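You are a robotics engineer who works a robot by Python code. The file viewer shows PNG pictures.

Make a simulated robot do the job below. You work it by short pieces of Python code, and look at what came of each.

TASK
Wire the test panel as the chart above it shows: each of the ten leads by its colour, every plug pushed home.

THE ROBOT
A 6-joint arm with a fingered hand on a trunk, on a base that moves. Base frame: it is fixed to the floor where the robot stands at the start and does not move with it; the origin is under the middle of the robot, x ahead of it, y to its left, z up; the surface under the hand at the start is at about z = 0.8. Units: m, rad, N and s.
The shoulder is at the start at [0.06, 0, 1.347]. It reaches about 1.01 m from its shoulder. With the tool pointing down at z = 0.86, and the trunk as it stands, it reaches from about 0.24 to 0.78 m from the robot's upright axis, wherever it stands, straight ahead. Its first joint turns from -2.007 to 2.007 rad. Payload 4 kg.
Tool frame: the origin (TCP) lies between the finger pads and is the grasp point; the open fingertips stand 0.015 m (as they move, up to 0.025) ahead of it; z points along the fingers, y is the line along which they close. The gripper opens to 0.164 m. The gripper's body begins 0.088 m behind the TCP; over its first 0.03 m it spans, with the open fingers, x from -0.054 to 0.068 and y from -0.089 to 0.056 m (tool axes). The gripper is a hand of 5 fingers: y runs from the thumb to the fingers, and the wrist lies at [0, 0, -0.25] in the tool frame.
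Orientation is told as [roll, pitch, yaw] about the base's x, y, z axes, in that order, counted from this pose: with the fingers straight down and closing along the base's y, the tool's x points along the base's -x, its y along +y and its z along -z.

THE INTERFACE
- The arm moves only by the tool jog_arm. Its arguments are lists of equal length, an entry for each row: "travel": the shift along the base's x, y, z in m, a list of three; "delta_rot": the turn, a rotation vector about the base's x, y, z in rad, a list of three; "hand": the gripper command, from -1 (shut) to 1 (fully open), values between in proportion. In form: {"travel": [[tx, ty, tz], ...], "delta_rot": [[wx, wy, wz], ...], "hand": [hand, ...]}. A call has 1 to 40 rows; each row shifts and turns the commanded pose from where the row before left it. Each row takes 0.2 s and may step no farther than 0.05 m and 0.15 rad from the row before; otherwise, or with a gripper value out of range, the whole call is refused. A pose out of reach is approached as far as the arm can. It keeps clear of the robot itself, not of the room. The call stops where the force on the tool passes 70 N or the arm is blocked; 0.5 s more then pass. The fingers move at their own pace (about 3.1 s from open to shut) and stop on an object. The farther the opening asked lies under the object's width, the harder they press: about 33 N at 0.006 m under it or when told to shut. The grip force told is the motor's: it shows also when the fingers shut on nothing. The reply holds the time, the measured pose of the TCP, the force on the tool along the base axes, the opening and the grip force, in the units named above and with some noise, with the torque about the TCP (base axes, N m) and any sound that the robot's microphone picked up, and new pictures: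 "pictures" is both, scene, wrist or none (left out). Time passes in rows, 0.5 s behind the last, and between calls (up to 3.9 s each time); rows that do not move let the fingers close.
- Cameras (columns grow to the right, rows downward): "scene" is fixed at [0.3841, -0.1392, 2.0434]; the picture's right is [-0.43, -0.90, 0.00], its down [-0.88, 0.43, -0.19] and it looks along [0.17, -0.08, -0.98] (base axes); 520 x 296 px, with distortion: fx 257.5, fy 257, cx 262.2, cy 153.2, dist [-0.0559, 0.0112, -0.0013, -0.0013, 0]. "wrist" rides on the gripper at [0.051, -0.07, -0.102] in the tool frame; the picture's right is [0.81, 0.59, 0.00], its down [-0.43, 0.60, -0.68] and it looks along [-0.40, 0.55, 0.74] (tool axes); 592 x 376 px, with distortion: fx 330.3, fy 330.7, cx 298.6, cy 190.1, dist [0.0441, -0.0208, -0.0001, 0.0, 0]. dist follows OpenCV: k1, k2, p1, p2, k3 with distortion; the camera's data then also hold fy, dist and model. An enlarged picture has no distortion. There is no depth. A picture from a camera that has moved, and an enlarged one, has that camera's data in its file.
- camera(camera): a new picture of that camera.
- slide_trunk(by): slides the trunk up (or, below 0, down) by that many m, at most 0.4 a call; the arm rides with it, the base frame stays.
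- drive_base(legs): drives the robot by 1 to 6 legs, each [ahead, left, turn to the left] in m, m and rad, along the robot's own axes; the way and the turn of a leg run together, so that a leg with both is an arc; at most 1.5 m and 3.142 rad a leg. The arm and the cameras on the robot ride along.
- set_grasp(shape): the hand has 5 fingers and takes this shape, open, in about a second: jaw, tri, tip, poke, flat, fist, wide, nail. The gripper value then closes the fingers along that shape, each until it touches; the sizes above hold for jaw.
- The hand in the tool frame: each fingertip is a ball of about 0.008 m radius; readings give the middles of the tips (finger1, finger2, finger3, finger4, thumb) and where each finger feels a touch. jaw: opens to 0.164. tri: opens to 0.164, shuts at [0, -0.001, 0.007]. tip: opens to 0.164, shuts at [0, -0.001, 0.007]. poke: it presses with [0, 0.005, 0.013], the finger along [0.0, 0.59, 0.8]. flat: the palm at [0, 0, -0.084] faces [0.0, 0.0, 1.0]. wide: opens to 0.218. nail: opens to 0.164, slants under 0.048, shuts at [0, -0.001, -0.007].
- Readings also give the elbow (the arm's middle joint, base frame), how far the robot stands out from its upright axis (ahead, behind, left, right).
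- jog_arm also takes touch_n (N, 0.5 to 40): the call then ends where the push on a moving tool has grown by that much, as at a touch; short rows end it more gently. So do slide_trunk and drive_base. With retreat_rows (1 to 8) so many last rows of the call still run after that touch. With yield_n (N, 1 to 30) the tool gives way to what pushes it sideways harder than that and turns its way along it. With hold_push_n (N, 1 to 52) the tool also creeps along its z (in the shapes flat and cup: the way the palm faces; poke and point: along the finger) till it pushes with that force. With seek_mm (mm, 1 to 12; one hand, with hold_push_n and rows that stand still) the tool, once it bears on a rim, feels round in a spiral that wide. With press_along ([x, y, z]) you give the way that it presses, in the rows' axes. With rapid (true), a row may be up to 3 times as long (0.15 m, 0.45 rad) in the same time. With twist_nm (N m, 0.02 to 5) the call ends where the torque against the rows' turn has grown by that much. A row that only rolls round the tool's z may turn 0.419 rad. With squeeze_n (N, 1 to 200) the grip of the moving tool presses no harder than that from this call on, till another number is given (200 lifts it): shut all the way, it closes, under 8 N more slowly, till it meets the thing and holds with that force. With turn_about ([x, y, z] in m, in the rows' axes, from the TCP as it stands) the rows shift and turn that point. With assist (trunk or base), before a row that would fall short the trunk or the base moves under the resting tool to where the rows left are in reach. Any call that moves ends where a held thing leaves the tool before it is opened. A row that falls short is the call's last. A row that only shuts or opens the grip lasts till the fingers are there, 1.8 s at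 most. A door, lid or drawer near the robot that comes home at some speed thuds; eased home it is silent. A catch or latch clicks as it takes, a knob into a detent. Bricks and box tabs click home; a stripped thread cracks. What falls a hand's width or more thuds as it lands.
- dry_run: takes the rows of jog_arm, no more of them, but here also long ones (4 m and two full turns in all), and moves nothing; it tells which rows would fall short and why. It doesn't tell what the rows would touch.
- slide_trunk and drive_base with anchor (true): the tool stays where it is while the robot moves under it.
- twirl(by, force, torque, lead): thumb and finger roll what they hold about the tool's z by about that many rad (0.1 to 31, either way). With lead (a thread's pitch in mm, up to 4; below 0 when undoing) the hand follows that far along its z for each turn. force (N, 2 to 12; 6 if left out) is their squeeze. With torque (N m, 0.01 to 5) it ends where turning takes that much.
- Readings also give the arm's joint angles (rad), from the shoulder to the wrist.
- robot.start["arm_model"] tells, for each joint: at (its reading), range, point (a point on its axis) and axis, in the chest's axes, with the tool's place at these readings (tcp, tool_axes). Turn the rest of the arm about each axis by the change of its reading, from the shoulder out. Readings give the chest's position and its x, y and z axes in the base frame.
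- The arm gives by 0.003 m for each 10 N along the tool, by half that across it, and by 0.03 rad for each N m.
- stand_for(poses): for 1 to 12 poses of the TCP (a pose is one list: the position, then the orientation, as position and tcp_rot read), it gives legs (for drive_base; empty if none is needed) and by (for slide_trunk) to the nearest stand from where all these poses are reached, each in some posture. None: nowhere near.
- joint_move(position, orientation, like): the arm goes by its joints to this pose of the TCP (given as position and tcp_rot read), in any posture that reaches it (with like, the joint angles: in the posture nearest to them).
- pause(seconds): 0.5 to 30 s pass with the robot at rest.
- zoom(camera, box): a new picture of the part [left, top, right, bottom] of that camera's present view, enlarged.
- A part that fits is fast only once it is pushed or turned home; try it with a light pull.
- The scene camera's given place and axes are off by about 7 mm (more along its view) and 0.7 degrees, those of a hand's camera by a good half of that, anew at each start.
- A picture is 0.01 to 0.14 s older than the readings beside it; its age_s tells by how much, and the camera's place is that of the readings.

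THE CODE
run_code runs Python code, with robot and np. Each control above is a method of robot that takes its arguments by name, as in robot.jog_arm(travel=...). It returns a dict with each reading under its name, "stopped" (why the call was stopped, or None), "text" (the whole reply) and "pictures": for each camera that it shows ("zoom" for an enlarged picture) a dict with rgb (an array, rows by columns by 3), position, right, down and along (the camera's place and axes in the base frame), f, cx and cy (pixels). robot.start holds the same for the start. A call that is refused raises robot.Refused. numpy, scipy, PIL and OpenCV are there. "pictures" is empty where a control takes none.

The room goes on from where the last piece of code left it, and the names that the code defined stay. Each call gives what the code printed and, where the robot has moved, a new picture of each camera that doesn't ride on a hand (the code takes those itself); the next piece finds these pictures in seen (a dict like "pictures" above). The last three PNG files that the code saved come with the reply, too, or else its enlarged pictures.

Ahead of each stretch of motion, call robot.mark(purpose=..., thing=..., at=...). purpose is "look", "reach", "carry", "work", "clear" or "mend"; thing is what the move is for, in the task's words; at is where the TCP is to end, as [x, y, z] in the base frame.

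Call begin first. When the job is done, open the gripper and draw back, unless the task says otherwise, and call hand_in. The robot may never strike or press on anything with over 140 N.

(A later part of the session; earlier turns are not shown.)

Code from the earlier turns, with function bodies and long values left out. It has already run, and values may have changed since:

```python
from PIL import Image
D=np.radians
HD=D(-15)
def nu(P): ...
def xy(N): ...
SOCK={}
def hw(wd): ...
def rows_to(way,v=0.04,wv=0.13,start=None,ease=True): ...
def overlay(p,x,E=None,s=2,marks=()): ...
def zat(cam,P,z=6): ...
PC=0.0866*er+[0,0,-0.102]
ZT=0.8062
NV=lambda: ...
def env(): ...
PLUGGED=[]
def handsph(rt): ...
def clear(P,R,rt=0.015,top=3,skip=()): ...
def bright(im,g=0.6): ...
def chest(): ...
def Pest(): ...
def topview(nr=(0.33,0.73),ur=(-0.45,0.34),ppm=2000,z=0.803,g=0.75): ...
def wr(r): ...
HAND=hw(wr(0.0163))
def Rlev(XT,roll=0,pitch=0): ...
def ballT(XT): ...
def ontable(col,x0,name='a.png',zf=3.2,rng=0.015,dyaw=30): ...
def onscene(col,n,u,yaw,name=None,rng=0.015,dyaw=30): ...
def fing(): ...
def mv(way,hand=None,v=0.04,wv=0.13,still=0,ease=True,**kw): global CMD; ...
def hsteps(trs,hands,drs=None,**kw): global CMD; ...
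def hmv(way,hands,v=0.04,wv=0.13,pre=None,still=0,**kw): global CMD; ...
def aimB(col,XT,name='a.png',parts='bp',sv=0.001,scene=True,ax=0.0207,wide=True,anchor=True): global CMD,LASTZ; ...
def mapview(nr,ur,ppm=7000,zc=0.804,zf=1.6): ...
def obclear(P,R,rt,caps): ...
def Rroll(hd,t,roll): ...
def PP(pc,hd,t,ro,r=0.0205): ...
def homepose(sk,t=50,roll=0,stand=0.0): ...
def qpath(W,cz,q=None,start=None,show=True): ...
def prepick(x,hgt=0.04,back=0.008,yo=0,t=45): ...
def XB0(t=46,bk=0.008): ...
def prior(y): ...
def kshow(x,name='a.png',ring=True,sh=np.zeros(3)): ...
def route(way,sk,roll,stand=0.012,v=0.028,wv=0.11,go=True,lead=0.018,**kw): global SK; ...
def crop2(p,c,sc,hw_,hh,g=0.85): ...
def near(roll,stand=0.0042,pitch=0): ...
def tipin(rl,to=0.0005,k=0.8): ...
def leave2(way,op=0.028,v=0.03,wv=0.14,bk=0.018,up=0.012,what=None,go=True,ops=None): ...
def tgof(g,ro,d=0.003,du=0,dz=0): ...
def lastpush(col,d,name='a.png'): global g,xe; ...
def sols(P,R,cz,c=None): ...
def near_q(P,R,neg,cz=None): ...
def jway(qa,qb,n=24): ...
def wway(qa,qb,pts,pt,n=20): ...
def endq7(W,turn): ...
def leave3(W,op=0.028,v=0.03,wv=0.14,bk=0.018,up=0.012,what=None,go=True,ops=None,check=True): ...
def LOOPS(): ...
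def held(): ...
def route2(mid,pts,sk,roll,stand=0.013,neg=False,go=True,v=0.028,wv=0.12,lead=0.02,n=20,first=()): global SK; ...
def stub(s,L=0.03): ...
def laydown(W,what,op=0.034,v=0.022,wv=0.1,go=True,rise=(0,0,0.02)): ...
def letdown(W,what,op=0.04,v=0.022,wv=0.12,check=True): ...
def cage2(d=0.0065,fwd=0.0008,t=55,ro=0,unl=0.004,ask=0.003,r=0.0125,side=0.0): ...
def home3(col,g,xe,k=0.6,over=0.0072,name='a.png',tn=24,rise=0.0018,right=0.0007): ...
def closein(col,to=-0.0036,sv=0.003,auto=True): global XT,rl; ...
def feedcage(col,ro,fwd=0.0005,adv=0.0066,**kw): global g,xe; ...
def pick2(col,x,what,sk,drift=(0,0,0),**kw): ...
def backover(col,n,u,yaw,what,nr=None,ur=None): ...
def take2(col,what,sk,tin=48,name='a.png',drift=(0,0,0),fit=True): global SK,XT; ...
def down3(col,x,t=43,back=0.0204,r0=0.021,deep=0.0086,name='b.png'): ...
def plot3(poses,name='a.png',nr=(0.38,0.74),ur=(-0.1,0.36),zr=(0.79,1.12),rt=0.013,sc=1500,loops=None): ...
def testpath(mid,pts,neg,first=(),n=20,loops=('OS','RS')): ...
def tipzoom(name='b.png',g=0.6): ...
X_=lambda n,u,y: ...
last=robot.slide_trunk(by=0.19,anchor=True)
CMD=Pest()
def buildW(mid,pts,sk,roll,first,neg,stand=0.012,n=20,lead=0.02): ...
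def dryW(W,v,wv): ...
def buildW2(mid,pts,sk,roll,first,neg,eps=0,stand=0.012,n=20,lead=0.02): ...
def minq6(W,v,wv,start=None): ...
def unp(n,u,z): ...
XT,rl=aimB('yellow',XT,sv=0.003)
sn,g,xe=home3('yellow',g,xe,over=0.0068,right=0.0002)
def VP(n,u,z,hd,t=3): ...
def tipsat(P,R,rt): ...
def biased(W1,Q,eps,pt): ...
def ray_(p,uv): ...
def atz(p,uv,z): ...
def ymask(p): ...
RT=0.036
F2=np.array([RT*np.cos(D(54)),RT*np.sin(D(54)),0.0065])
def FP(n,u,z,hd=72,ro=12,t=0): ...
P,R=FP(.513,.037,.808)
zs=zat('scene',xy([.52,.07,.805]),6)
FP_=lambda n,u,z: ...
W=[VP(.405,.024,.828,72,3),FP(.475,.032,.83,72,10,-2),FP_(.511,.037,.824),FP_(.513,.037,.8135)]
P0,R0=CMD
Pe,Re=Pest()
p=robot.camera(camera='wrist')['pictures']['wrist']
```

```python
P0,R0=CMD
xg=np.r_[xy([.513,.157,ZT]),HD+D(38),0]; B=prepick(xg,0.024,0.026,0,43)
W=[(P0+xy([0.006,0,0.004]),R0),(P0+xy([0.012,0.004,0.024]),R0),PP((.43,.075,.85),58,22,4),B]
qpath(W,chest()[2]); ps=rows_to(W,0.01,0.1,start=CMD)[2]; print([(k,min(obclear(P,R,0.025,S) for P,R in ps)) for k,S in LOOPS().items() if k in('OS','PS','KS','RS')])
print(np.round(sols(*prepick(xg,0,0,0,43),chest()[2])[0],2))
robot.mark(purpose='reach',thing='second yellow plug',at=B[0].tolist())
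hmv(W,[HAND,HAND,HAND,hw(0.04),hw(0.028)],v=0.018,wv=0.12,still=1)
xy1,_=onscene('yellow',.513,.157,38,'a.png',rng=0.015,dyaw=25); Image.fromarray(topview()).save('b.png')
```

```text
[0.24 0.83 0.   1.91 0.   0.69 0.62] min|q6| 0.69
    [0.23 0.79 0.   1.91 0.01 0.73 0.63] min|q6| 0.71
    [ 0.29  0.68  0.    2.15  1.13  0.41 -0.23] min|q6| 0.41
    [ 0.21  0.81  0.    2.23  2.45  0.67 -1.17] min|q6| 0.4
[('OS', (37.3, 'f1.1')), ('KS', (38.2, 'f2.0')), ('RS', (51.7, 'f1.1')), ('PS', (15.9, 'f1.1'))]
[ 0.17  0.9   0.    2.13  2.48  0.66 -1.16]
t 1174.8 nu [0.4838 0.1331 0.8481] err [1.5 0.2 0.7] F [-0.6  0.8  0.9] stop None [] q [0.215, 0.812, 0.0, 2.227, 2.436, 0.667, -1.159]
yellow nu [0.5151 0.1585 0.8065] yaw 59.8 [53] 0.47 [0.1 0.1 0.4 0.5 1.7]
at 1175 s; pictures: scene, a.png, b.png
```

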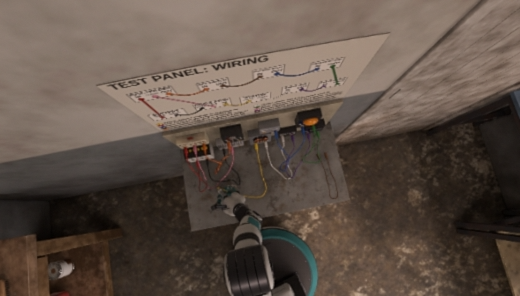

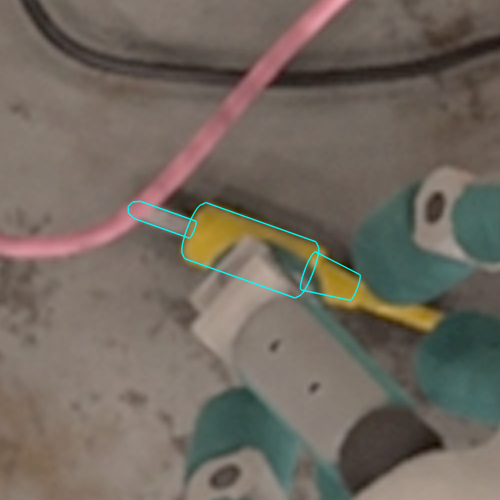

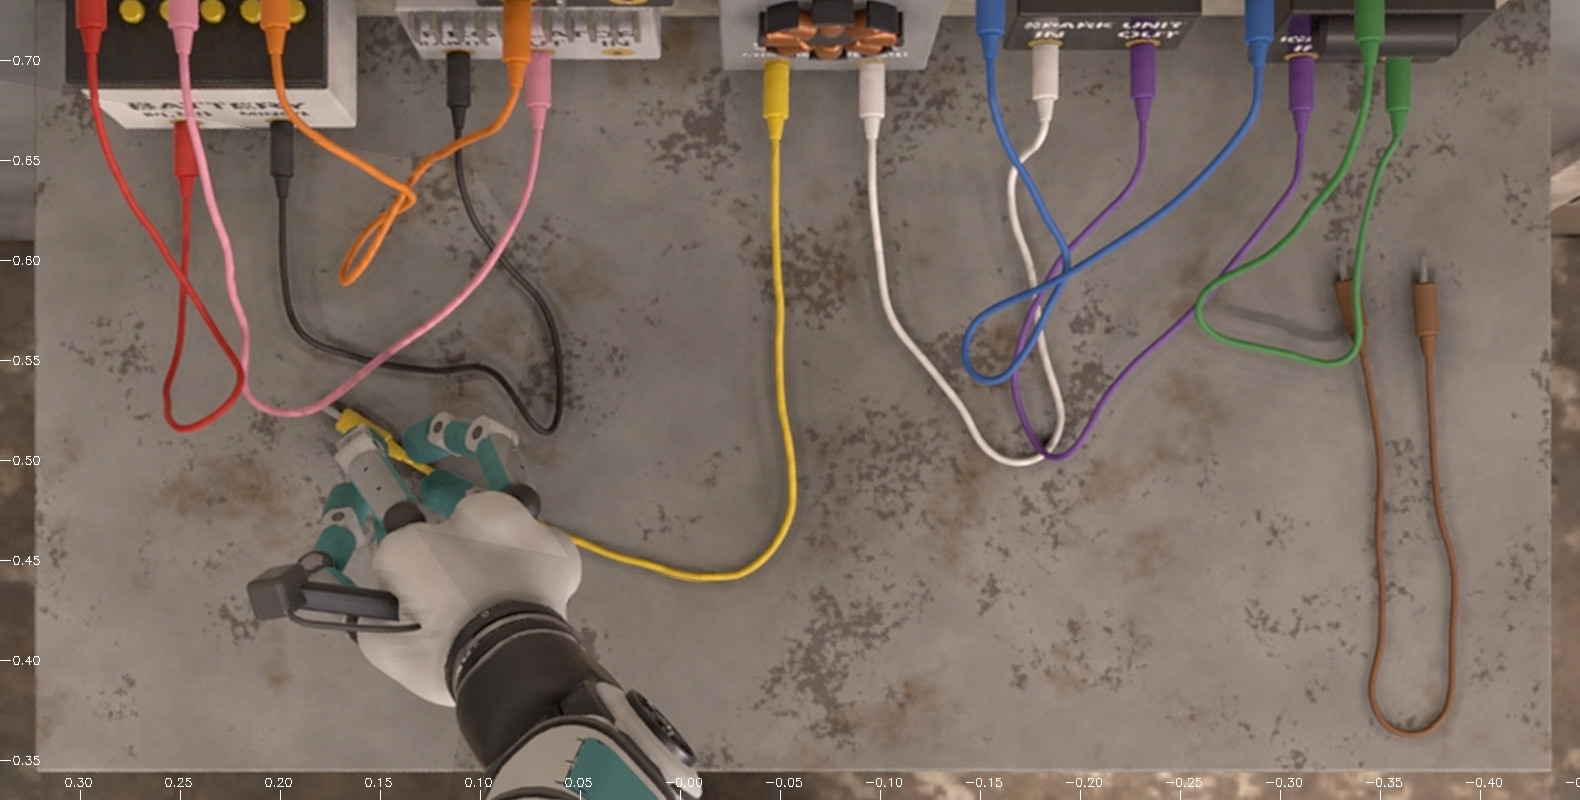

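```python
x,_=ontable('yellow',xy1,'a.png',zf=2.0,rng=0.006,dyaw=12)
Pk=prepick(x,0,0,0,43); print([(k,obclear(*Pk,0.021,S)) for k,S in LOOPS().items() if k in('OS','PS','KS','RS')],np.round(sols(*Pk,chest()[2])[0],2))
B=prepick(x,0.021,0.004,0,43); robot.mark(purpose='reach',thing='second yellow plug',at=Pk[0].tolist())
hmv([B],[hw(0.028)],v=0.012,wv=0.1,still=1)
x,_=ontable('yellow',x,'a.png',zf=2.4,rng=0.005,dyaw=10); Image.fromarray(mapview((0.44,0.57),(0.04,0.2))).save('b.png')
```

```text
yellow nu [0.5141 0.1568 0.8069] d [-1.  -1.6  0.5] yaw 57.8 pitch -2.5 [55] 0.75 [0.2 0.1 0.4 0.8 1.6]
[('OS', (16.8, 'f2.1')), ('KS', (6.5, 'f2.0')), ('RS', (36.5, 'f1.2')), ('PS', (-2.5, 'f1.1'))] [ 0.28  0.94  0.    1.99  1.87  0.66 -0.96]
t 1176.4 nu [0.5047 0.1433 0.8457] err [-0.4  1.   0.5] F [-0.5  0.3 -0.9] stop None [] q [0.288, 0.873, 0.0, 2.032, 1.838, 0.656, -0.916]
yellow nu [0.5146 0.1566 0.8066] d [ 0.5 -0.3 -0.3] yaw 57.8 pitch -1.7 [37] 0.18 [0.2 0.1 0.4 0.7 1.6]
at 1176 s; pictures: scene, a.png, b.png
```

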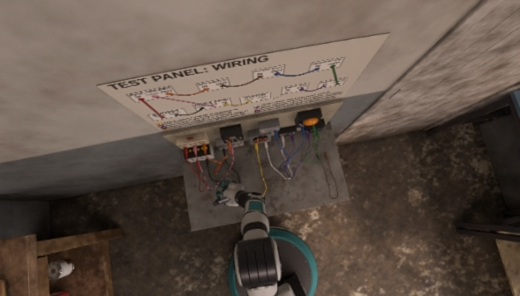

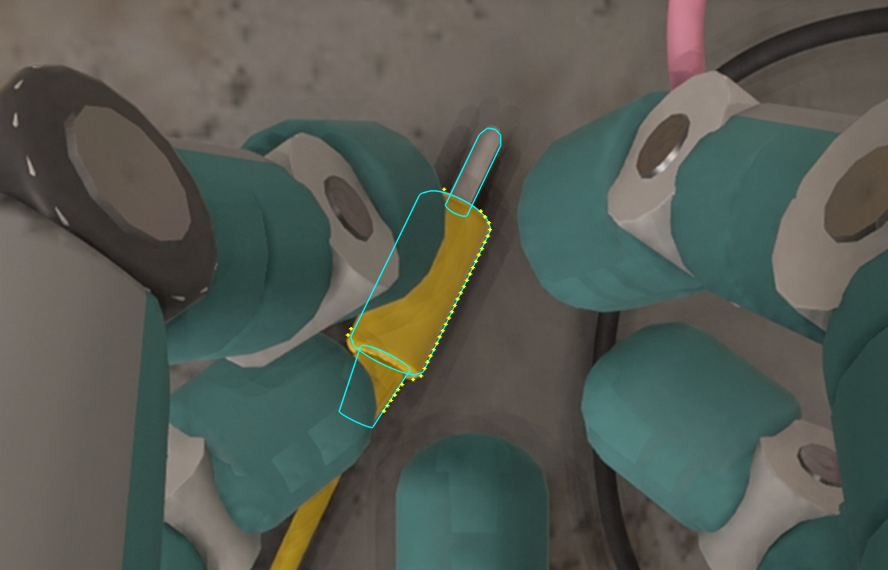

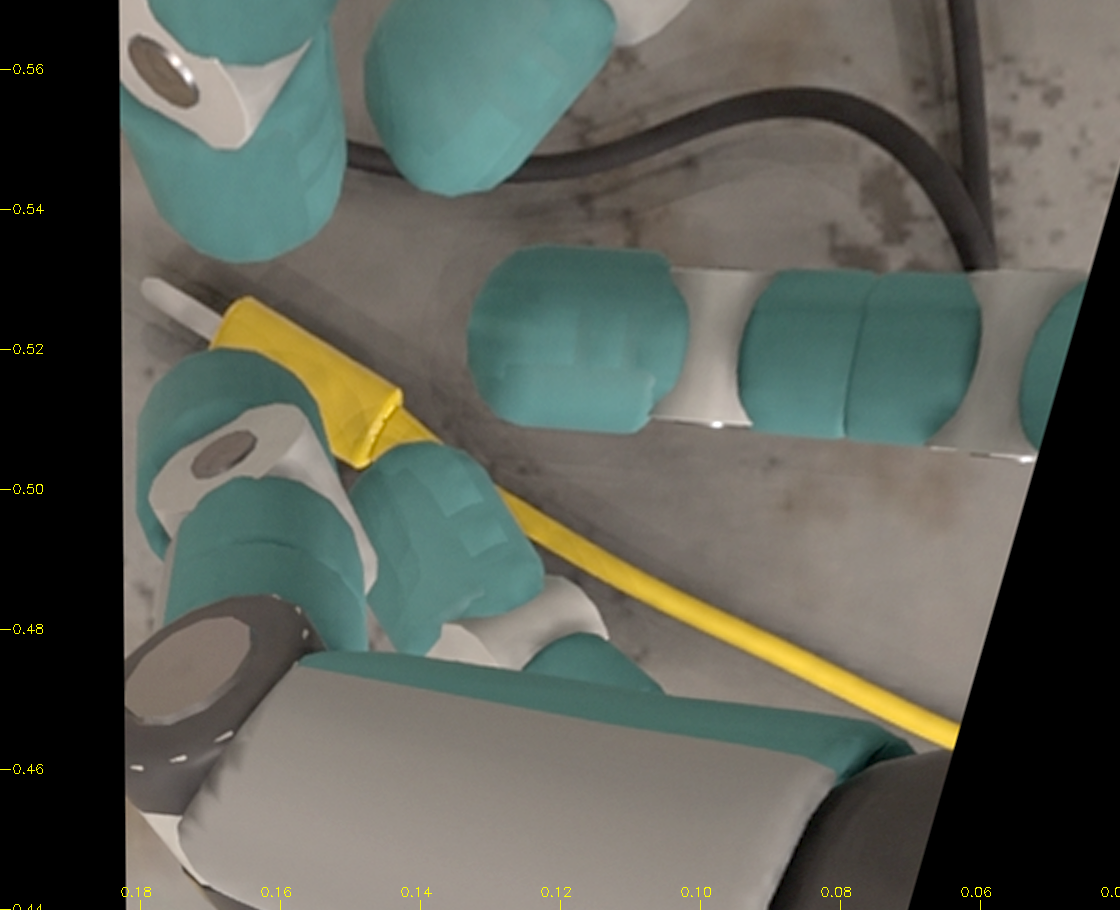

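```python
ok,x2=pick2('yellow',x,'yellow plug to regulator in','regI',drift=(-0.005,-0.004,0),back=0.0201); print(ok)
```

```text
t 1178.6 nu [0.5077 0.1449 0.8206] F [-1.2 -2.9 12.6] stop None []
r [20.6 21.6 17.7 17.2 21.2] z [7.4 6.4 4.3 5.5 7. ] pair gap 22.7 w 0.0261 g 0.0 touch(fwd,left,up) 3:[ -0.6 -12.1  -9.8] 4:[-2.  11.2 -8.1]
yellow nu [0.5138 0.1571 0.8068] d [-0.9  0.5  0.2] yaw 58.2 pitch -2.3 [31] 0.38 [0.2 0.1 0.4 0.7 1.6]
rel [-19.9  -1.3   1.2] Fz 12.6
1 [ 5.7 -2.  22.6] z 829.1
2 [ -5.2 -22.   13.3] z 820.3
3 [-20.7 -12.6   0.6] z 808.2
4 [-19.2  10.    0.2] z 807.8
5 [-4.3 18.8 13. ] z 819.9
t 1179.7 nu [0.509  0.1457 0.8162] F [-1.4 -2.2  7.8] stop None []
r [ 8.3 11.7 10.7 10.1 12.1] z [3.7 6.2 5.1 4.8 5.9] pair gap 15.6 w 0.0104 g 7.6 touch(fwd,left,up) 3:[ 3.4 -5.6  0.2]
t 1181.4 nu [0.502  0.1434 0.8338] F [ 0.6 -0.8  0.3] stop None []
r [ 7.7 11.5 10.7 10.1 12.1] z [4.2 6.2 5.1 4.8 5.9] pair gap 15.6 w 0.009 g 8.1 touch(fwd,left,up) 3:[ 3.  -6.  -0.3] 4:[ 2.6  5.6 -0.6]
held: yaw 56.8 pitch -5.5 pinch [-18.9  -0.4   1.5] [37, 39] 0.53 [0.4 0.1 0.7 0.5 1. ] [0.5 1.1 0.2]
in-hand pitch 48.5
True
at 1182 s; pictures: scene, b.png, a.png
```

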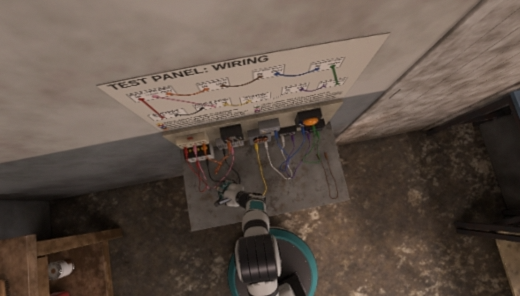

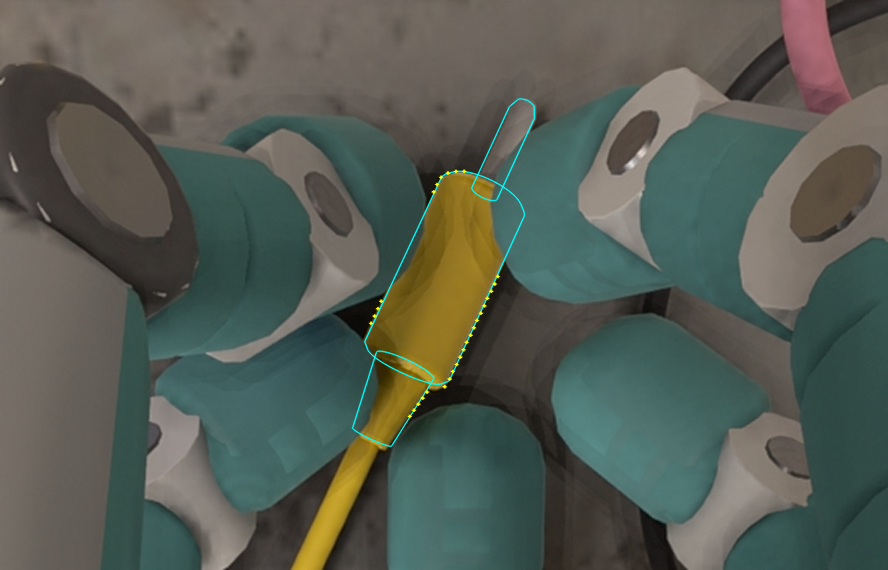

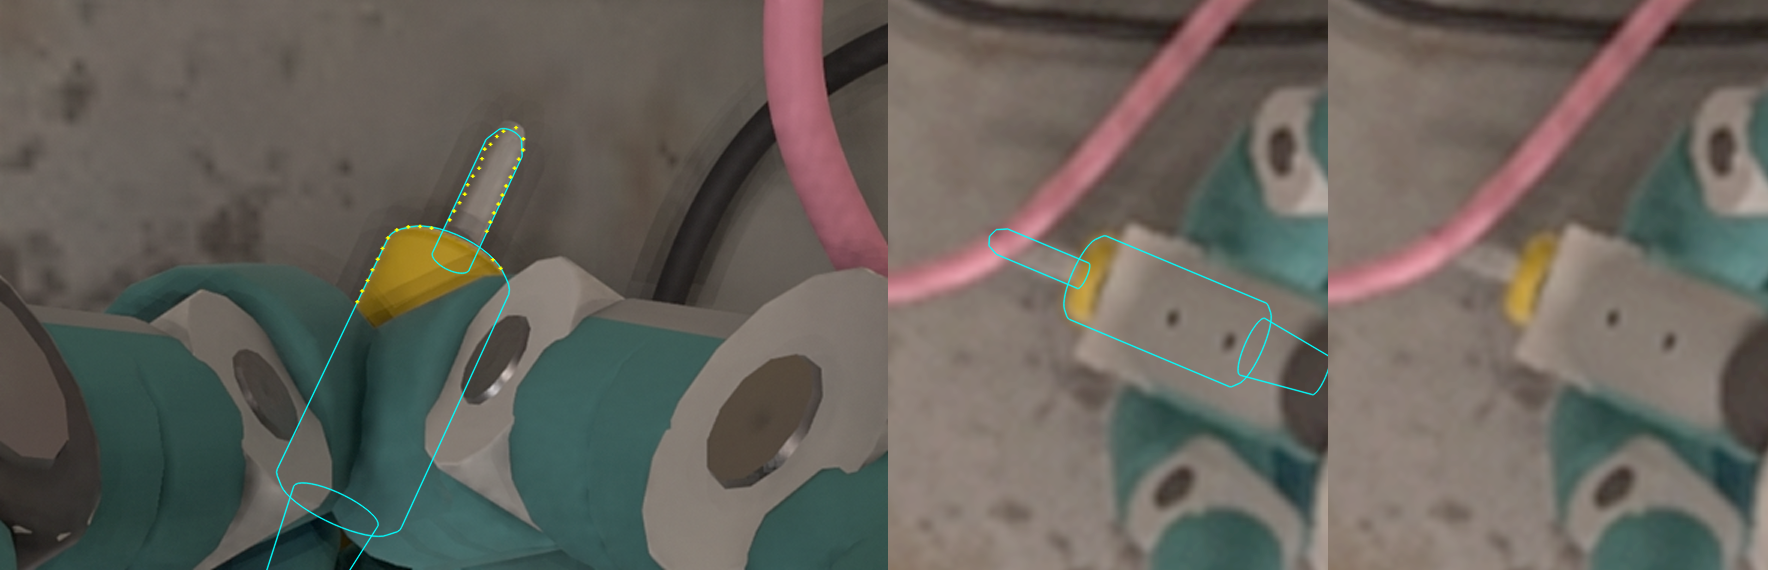

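```python
def camclear(P,R):
    c,rad,nm=handsph(0.012); k=[i for i,n_ in enumerate(nm) if n_=='cam']; X=nu(P+c[k]@R.T); res=[]
    for kk,(lo,hi) in env().items(): res.append((round(float((np.linalg.norm(np.maximum(np.maximum(lo-X,X-hi),0),axis=1)-rad[k]).min())*1000,1),kk))
    return sorted(res)[:2]
for ro in (33,37,41):
    Ri=Rlev(XT,D(ro)); tg=SOCK['regI']+NV()*0.007-Ri@ballT(XT); print(ro,clear(tg,Ri,0.012,3),camclear(tg,Ri),camclear(*homepose('regI',55,ro)),np.round(nu(tg+Ri@PC),3))
way=[((.483,.095,.848),47,46,3),((.497,.045,.868),27,48,14),((.555,.022,.87),9,48,30)]
route(way,'regI',38,go=False)
```

```text
33 [(9.1, 'fins', 'f1.1'), (13.3, 'reg', 'f1.0'), (14.8, 'plug_regO', 'f4.0')] [(39.0, 'key'), (43.3, 'plug_keyI')] [(45.1, 'plug_keyI'), (47.9, 'key')] [ 0.624 -0.001  0.994]
37 [(11.2, 'fins', 'f1.1'), (12.9, 'plug_staC', 'f2.1'), (13.3, 'reg', 'f1.0')] [(39.7, 'key'), (51.6, 'coils')] [(48.3, 'key'), (53.6, 'plug_keyI')] [ 0.624 -0.01   0.992]
41 [(9.8, 'plug_staC', 'f2.2'), (13.3, 'fins', 'f1.1'), (13.3, 'reg', 'f1.0')] [(41.8, 'key'), (46.8, 'coils')] [(49.8, 'key'), (54.8, 'coils')] [ 0.624 -0.019  0.989]
clear (21.7, 'plug_regO', 'f5.0') blue (70.6, 'palm') orange (23.4, 'f2.1') in [(13.3, 'fins', 'f1.1'), (13.5, 'plug_staC', 'f2.1')]
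    [ 0.4   0.84  0.    2.15  1.99  0.73 -0.99] min|q6| 0.68
    [ 0.5   0.81  0.    2.19  2.1   0.78 -0.77] min|q6| 0.74
    [ 0.52  0.88  0.    2.06  2.17  0.83 -0.39] min|q6| 0.79
    [ 0.47  1.    0.    1.89  2.28  0.86 -0.24] min|q6| 0.84
    [ 0.46  1.02  0.    1.83  2.26  0.83 -0.2 ] min|q6| 0.83
at 1182 s; pictures: none, as the robot has not moved
```

```python
ok=route(way,'regI',37,stand=0.012,v=0.02); print(ok)
XT,rl=aimB('yellow',XT,sv=0.002); Image.fromarray(topview()).save('b.png')
```

```text
clear (21.4, 'plug_regO', 'f5.0') blue (72.0, 'palm') orange (23.4, 'f2.1') in [(12.9, 'fins', 'f1.1'), (14.2, 'plug_staC', 'f2.1')]
t 1187.3 nu [0.6384 0.0196 0.8667] err [ 2.2 -2.4  0.8] F [0.4 0.4 0.1] stop None []
r [ 7.7 11.5 10.7 10.1 12.1] z [4.2 6.2 5.1 4.8 5.9] pair gap 15.6 w 0.009 g 8.3 touch(fwd,left,up) 3:[ 2.7 -5.   0.2] 4:[ 2.2  5.5 -0.7]
True
cands [(np.float64(31.8), [0.7, -1.2]), (np.float64(31.8), [0.6, -1.1]), (np.float64(31.5), [0.6, -0.8]), (np.float64(31.3), [0.5, -0.5]), (np.float64(18.6), [-2.7, 12.4])]
ring [-1.2  1.1 -0.5] 96 scene [-0.1  0.3 -0. ] 0.94 | ball rel [-9.2 -2.1  0.7] yaw -0.9 pitch 3.9 pinch [-19.5  -1.9   4. ] [37, 51] 0.2 [0.3 0.1 0.6 0.4 1. ] sh [0.  0.2 0. ]
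at 1192 s; pictures: scene, a.png, b.png
```

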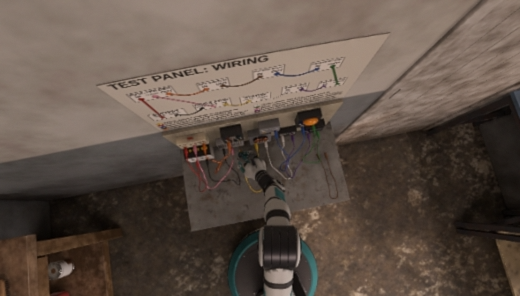

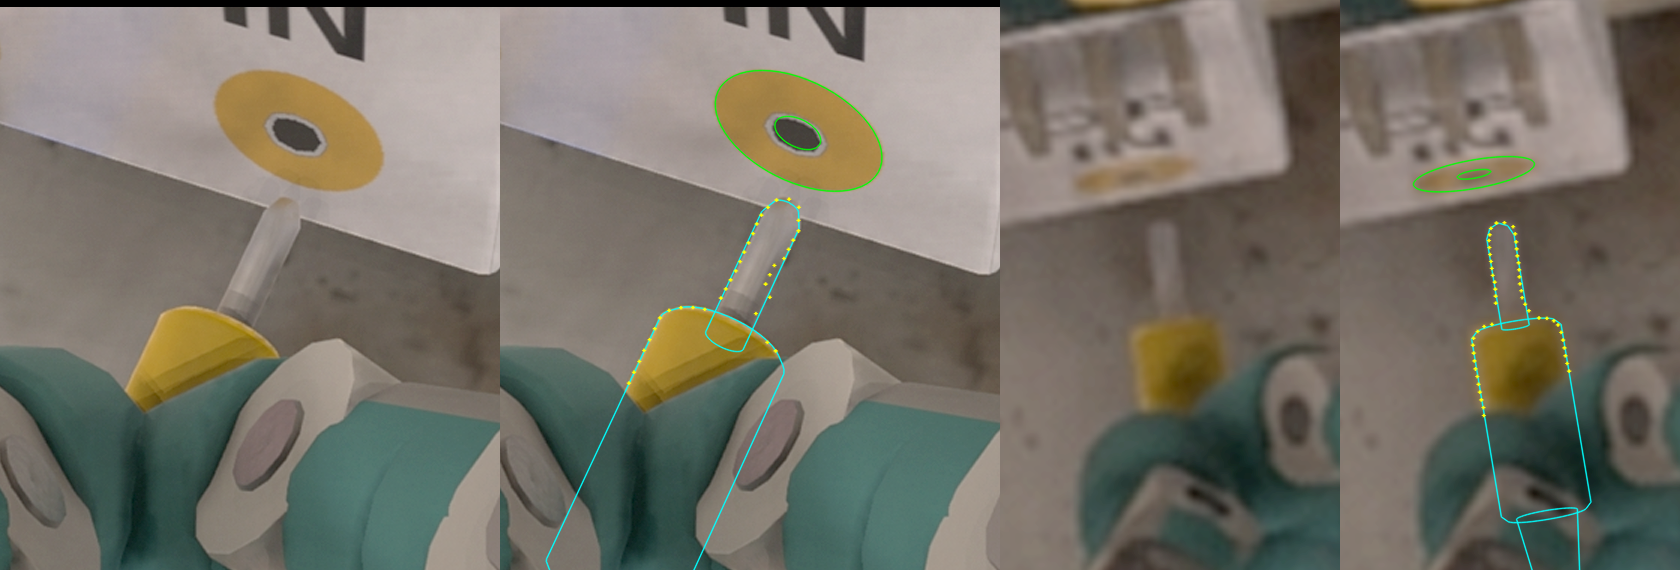

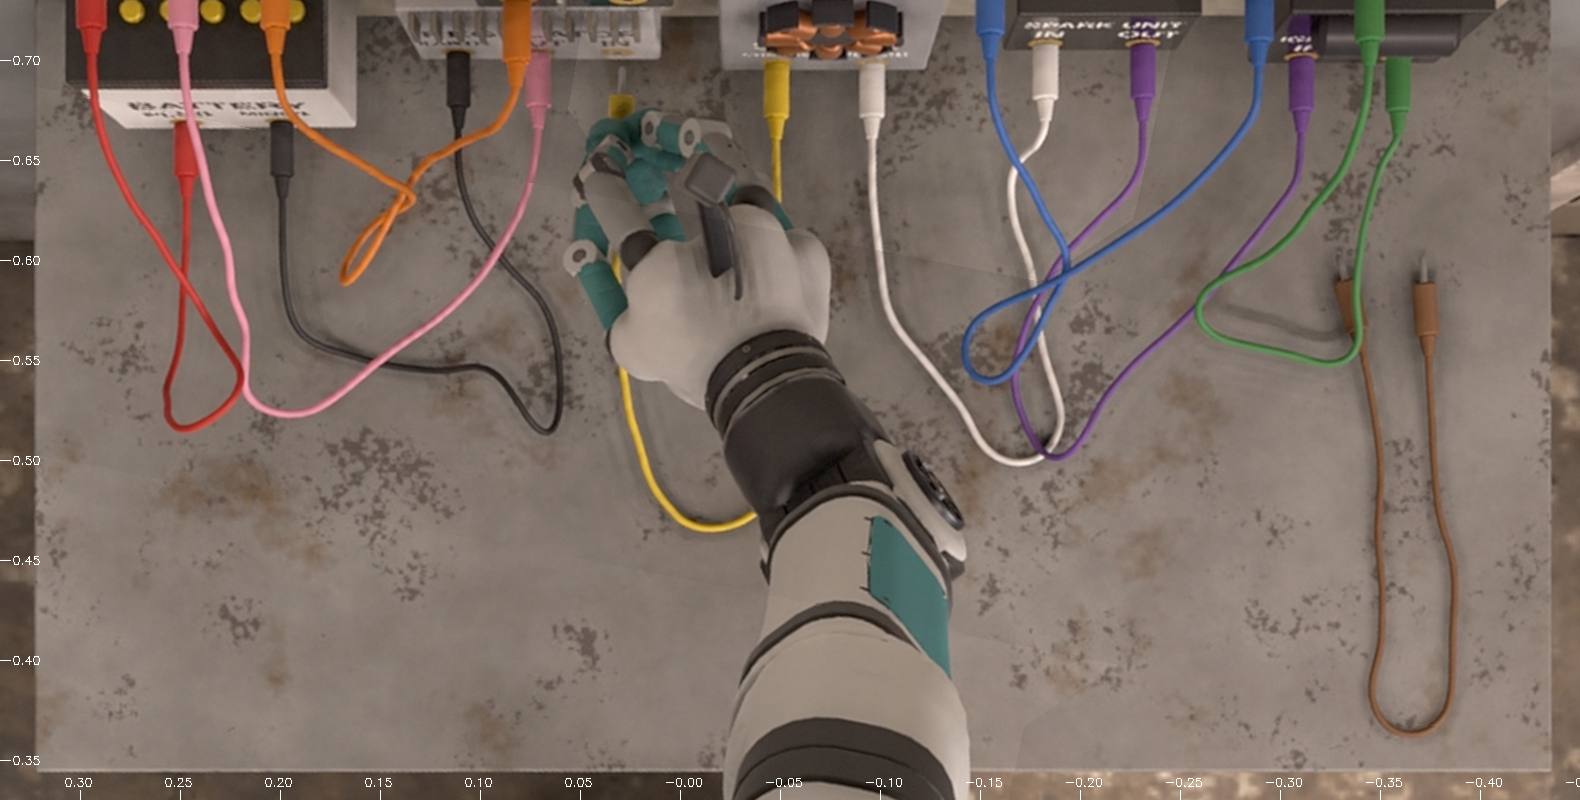

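```python
robot.mark(purpose='work',thing='push the yellow plug into regulator in',at=(CMD[0]+NV()*0.025).tolist())
closein('yellow')
```

```text
t 1193.2 nu [0.6424 0.0213 0.8656] err [-1.5 -0.8 -0.4] F [-0.2 -0.5 -0.8] stop None []
cands [(np.float64(31.7), [0.9, -4.5])]
ring [0.1 0.2 0.1] 85 scene [-0.1  0.3 -0. ] 0.93 | ball rel [-4.5 -0.5 -1.4] yaw -0.3 pitch -0.8 pinch [-19.5  -1.4   1.6] [37, 52] 0.18 [0.3 0.1 0.6 0.4 1. ] sh [0.1 0.1 0. ]
t 1196.6 nu [0.6479 0.0228 0.8666] err [-0.3  0.8 -0.3] F [-1.3 -0.4 -0.5] stop None []
r [ 7.7 11.5 10.7 10.1 12.1] z [4.2 6.2 5.1 4.8 5.9] pair gap 15.6 w 0.009 g 8.1 touch(fwd,left,up) 3:[ 2.5 -5.5 -1.6] 4:[2.4 6.1 0.4]
[-1.3313 -0.4446 -0.5   ]
at 1197 s; pictures: scene, b.png, a.png
```

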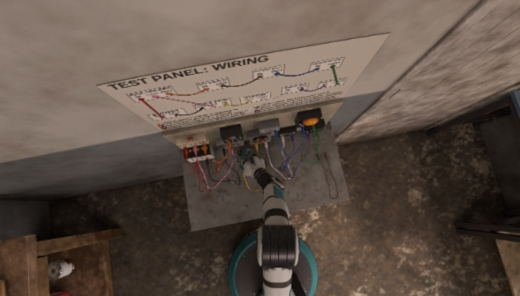

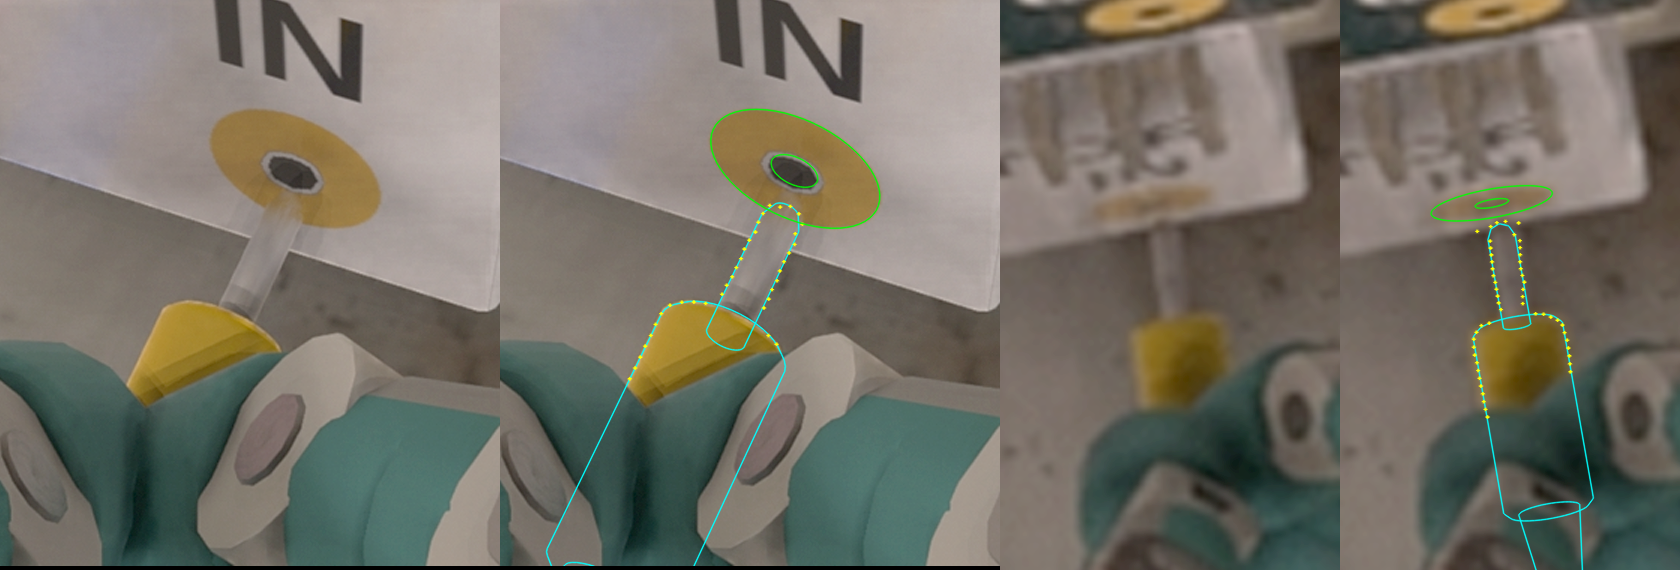

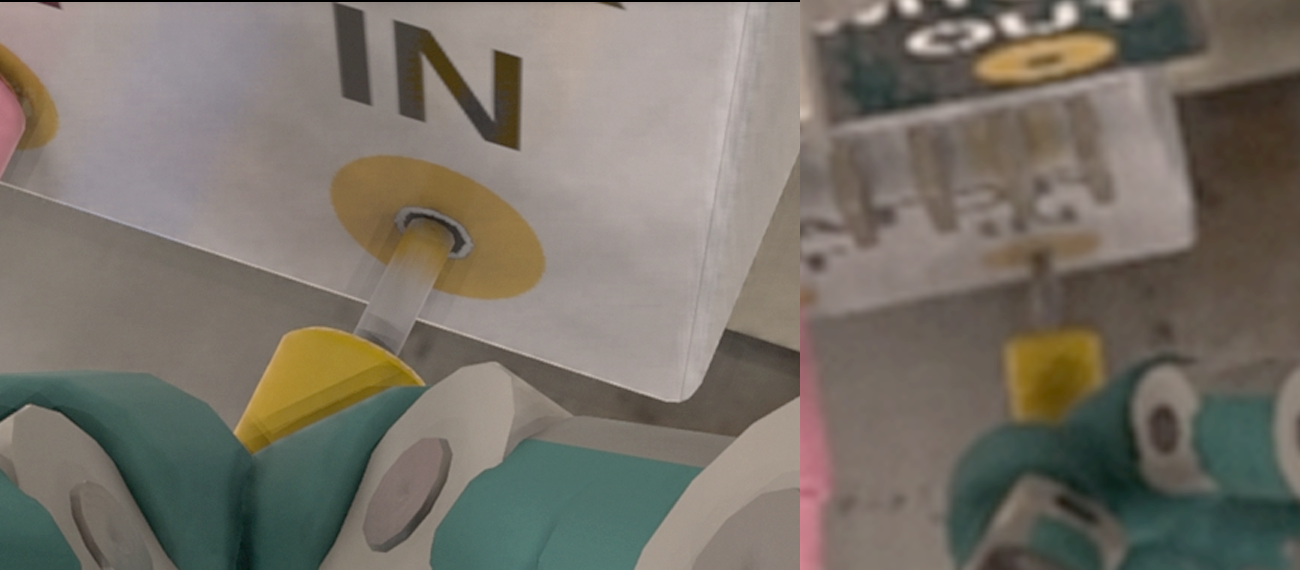

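```python
feedcage('yellow',37,fwd=0.0002,adv=0.0072)
```

```text
t 1200.0 nu [0.6534 0.0232 0.8661] err [-1.9  0.9 -0.7] F [-6.2 -1.5  0.4] stop None []
r [ 9.2 11.5 11.7 11.2 12.1] z [4.6 6.2 5.6 5.9 7. ] pair gap 15.0 w 0.0082 g 4.9 touch(fwd,left,up) 3:[ 3.  -5.2 -0.8] 4:[ 3.2  6.1 -0.3]
gap 7.9 yaw -4.1 pitch 0.8 pinch rel [-38.8   1.1  -0.5] ring [-0.1 -0.4 -0.1] 83 [10, 19] [0.4 0.2 0.8 1.  2.2]
clear [(8.4, 'plug_regO', 'f4.0'), (12.8, 'fins', 'f1.1')] [('BS', 79.7), ('OS', 47.3), ('GS', 166.7), ('KS', 36.0), ('VS', 130.9), ('RS', 145.9), ('PS', 10.5)]
t 1204.6 nu [0.6514 0.0248 0.8638] F [-1.6 -1.3  2.2] stop None []
r [11.4 11.3 13.5 10.4 10. ] z [8.1 7.3 6.6 7.5 7.3] pair gap 14.6 w 0.0028 g 7.7 touch(fwd,left,up) 1:[15.9  2.1  9. ] 2:[10.2 -4.9  7.8] 3:[ 1.8 -2.9  2.3] 4:[3.2 2.8 3.1] 5:[9.1 5.3 8.2]
gap 7.3 yaw -1.5 pitch 1.2 pinch rel [-39.    3.7  -4.3] ring [-0.  -0.8 -0.2] 66 [11, 24] [0.4 0.2 0.7 0.9 2.2]
at 1205 s; pictures: scene, b.png, a.png
```

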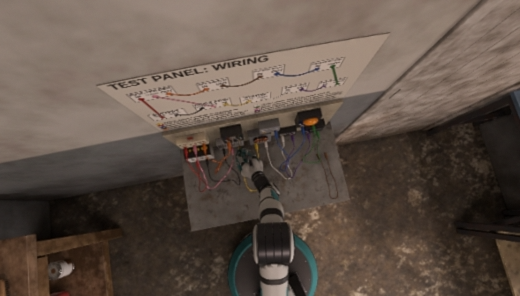

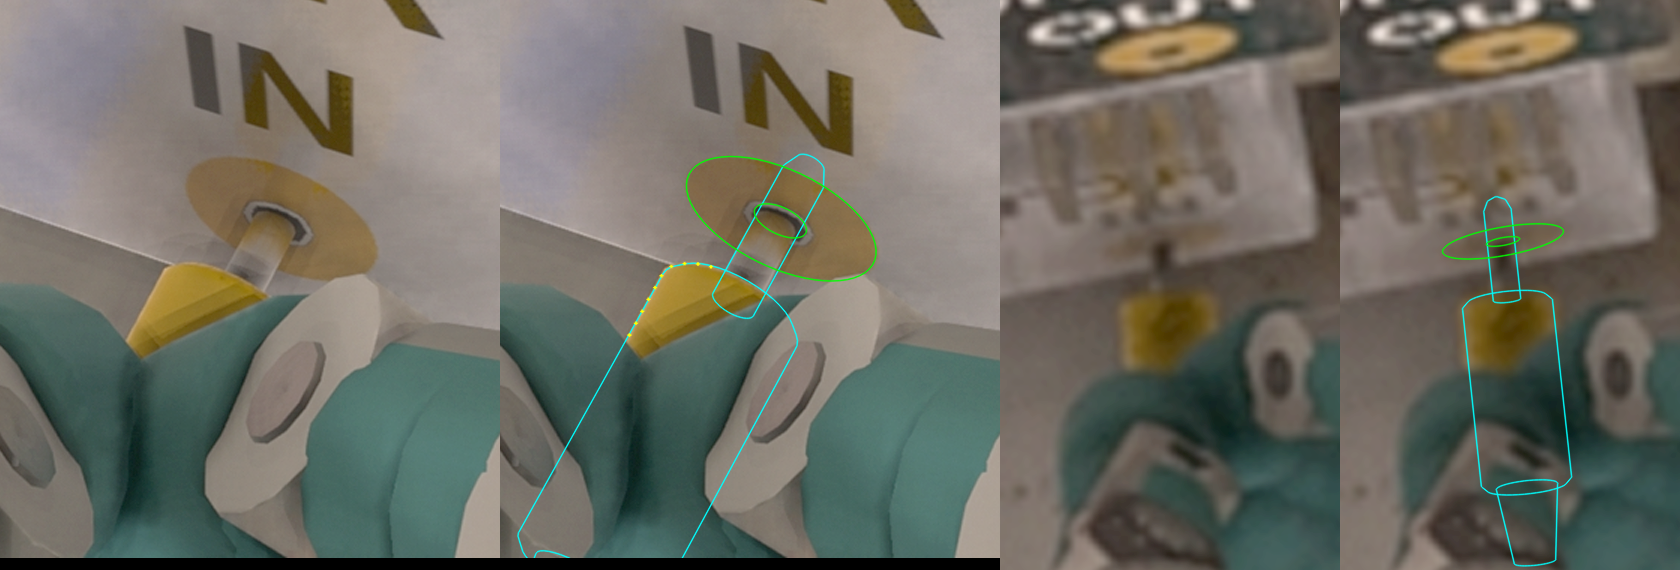

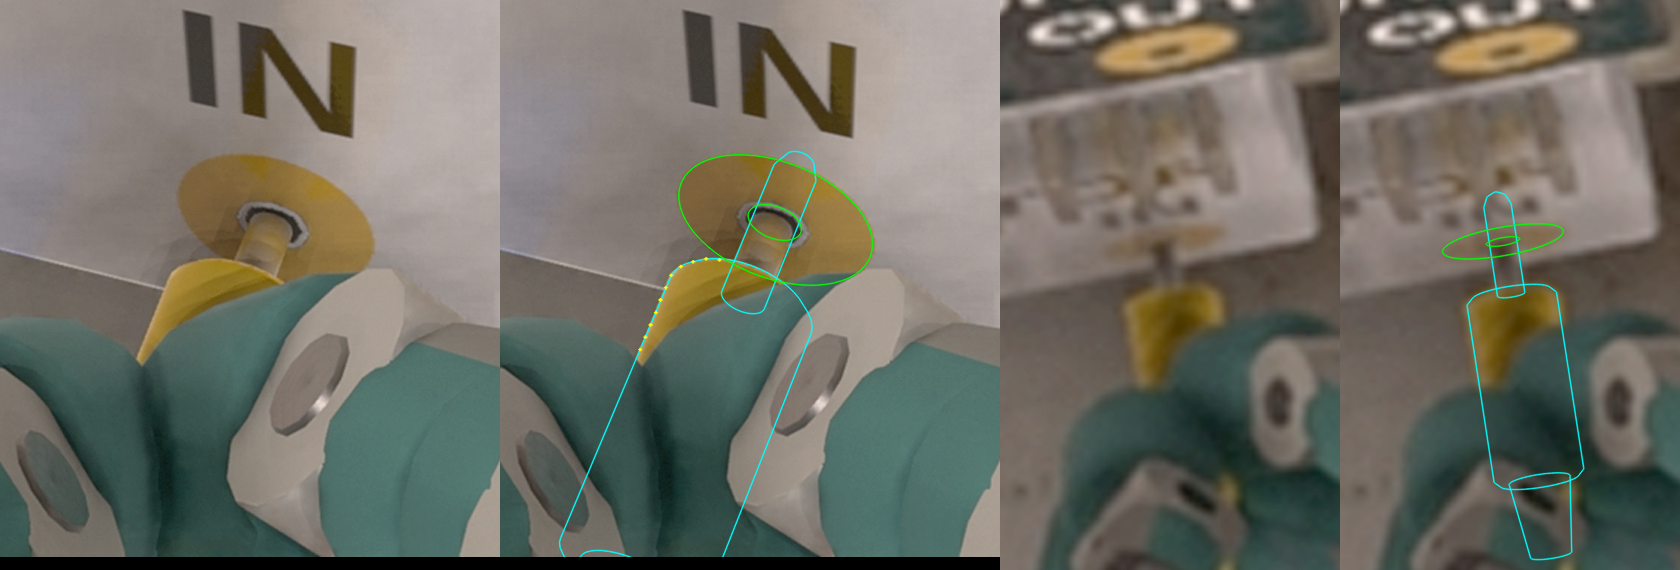

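```python
sn,g,xe=home3('yellow',g,xe,over=0.0075); print(sn,PLUGGED); Image.fromarray(topview()).save('b.png')
```

```text
t 1206.2 nu [0.6598 0.0239 0.8644] err [-6.6  1.3 -1. ] F [-17.6  -1.6   6.6] stop None ['heard: snap']
r [10.6 11.5 12.3 11.7  8.4] z [7.4 6.9 8.5 7.6 6.7] pair gap 15.0 w 0.003 g 8.1 touch(fwd,left,up) 1:[15.1  1.7  9.2] 2:[ 6.9 -6.7  8.1] 3:[ 0.9 -3.   2.1] 4:[2.2 3.9 3. ] 5:[7.9 5.5 8.7]
t 1207.1 nu [0.6581 0.0234 0.8652] err [ 3.6  0.8 -0.8] F [ 4.2 -0.8  0.2] stop None []
r [10.3 11.3 13.1 10.8 10. ] z [8.2 6.4 7.5 7.7 6.6] pair gap 15.5 w 0.003 g 8.0 touch(fwd,left,up) 1:[12.6  1.5  9.6] 2:[ 8.7 -4.6  7.9] 3:[ 1.1 -1.5  2.6] 4:[2.5 3.9 4.2] 5:[8.2 5.5 7.6]
gap -2.2 yaw -0.8 pitch 1.7 pinch rel [-31.6   1.9  -2.9] ring [-0.3 -0.9 -0.4] 36 [15, 27] [0.2 0.1 0.5 1.1 2.5]
True ['coilE', 'spaI', 'lampI', 'flaO', 'keyI', 'fusO', 'staP', 'spaO', 'lampE', 'regE', 'bat+', 'fusI', 'coilI', 'bat-', 'regO', 'fusC', 'staC', 'regI']
at 1207 s; pictures: scene, a.png, b.png
```

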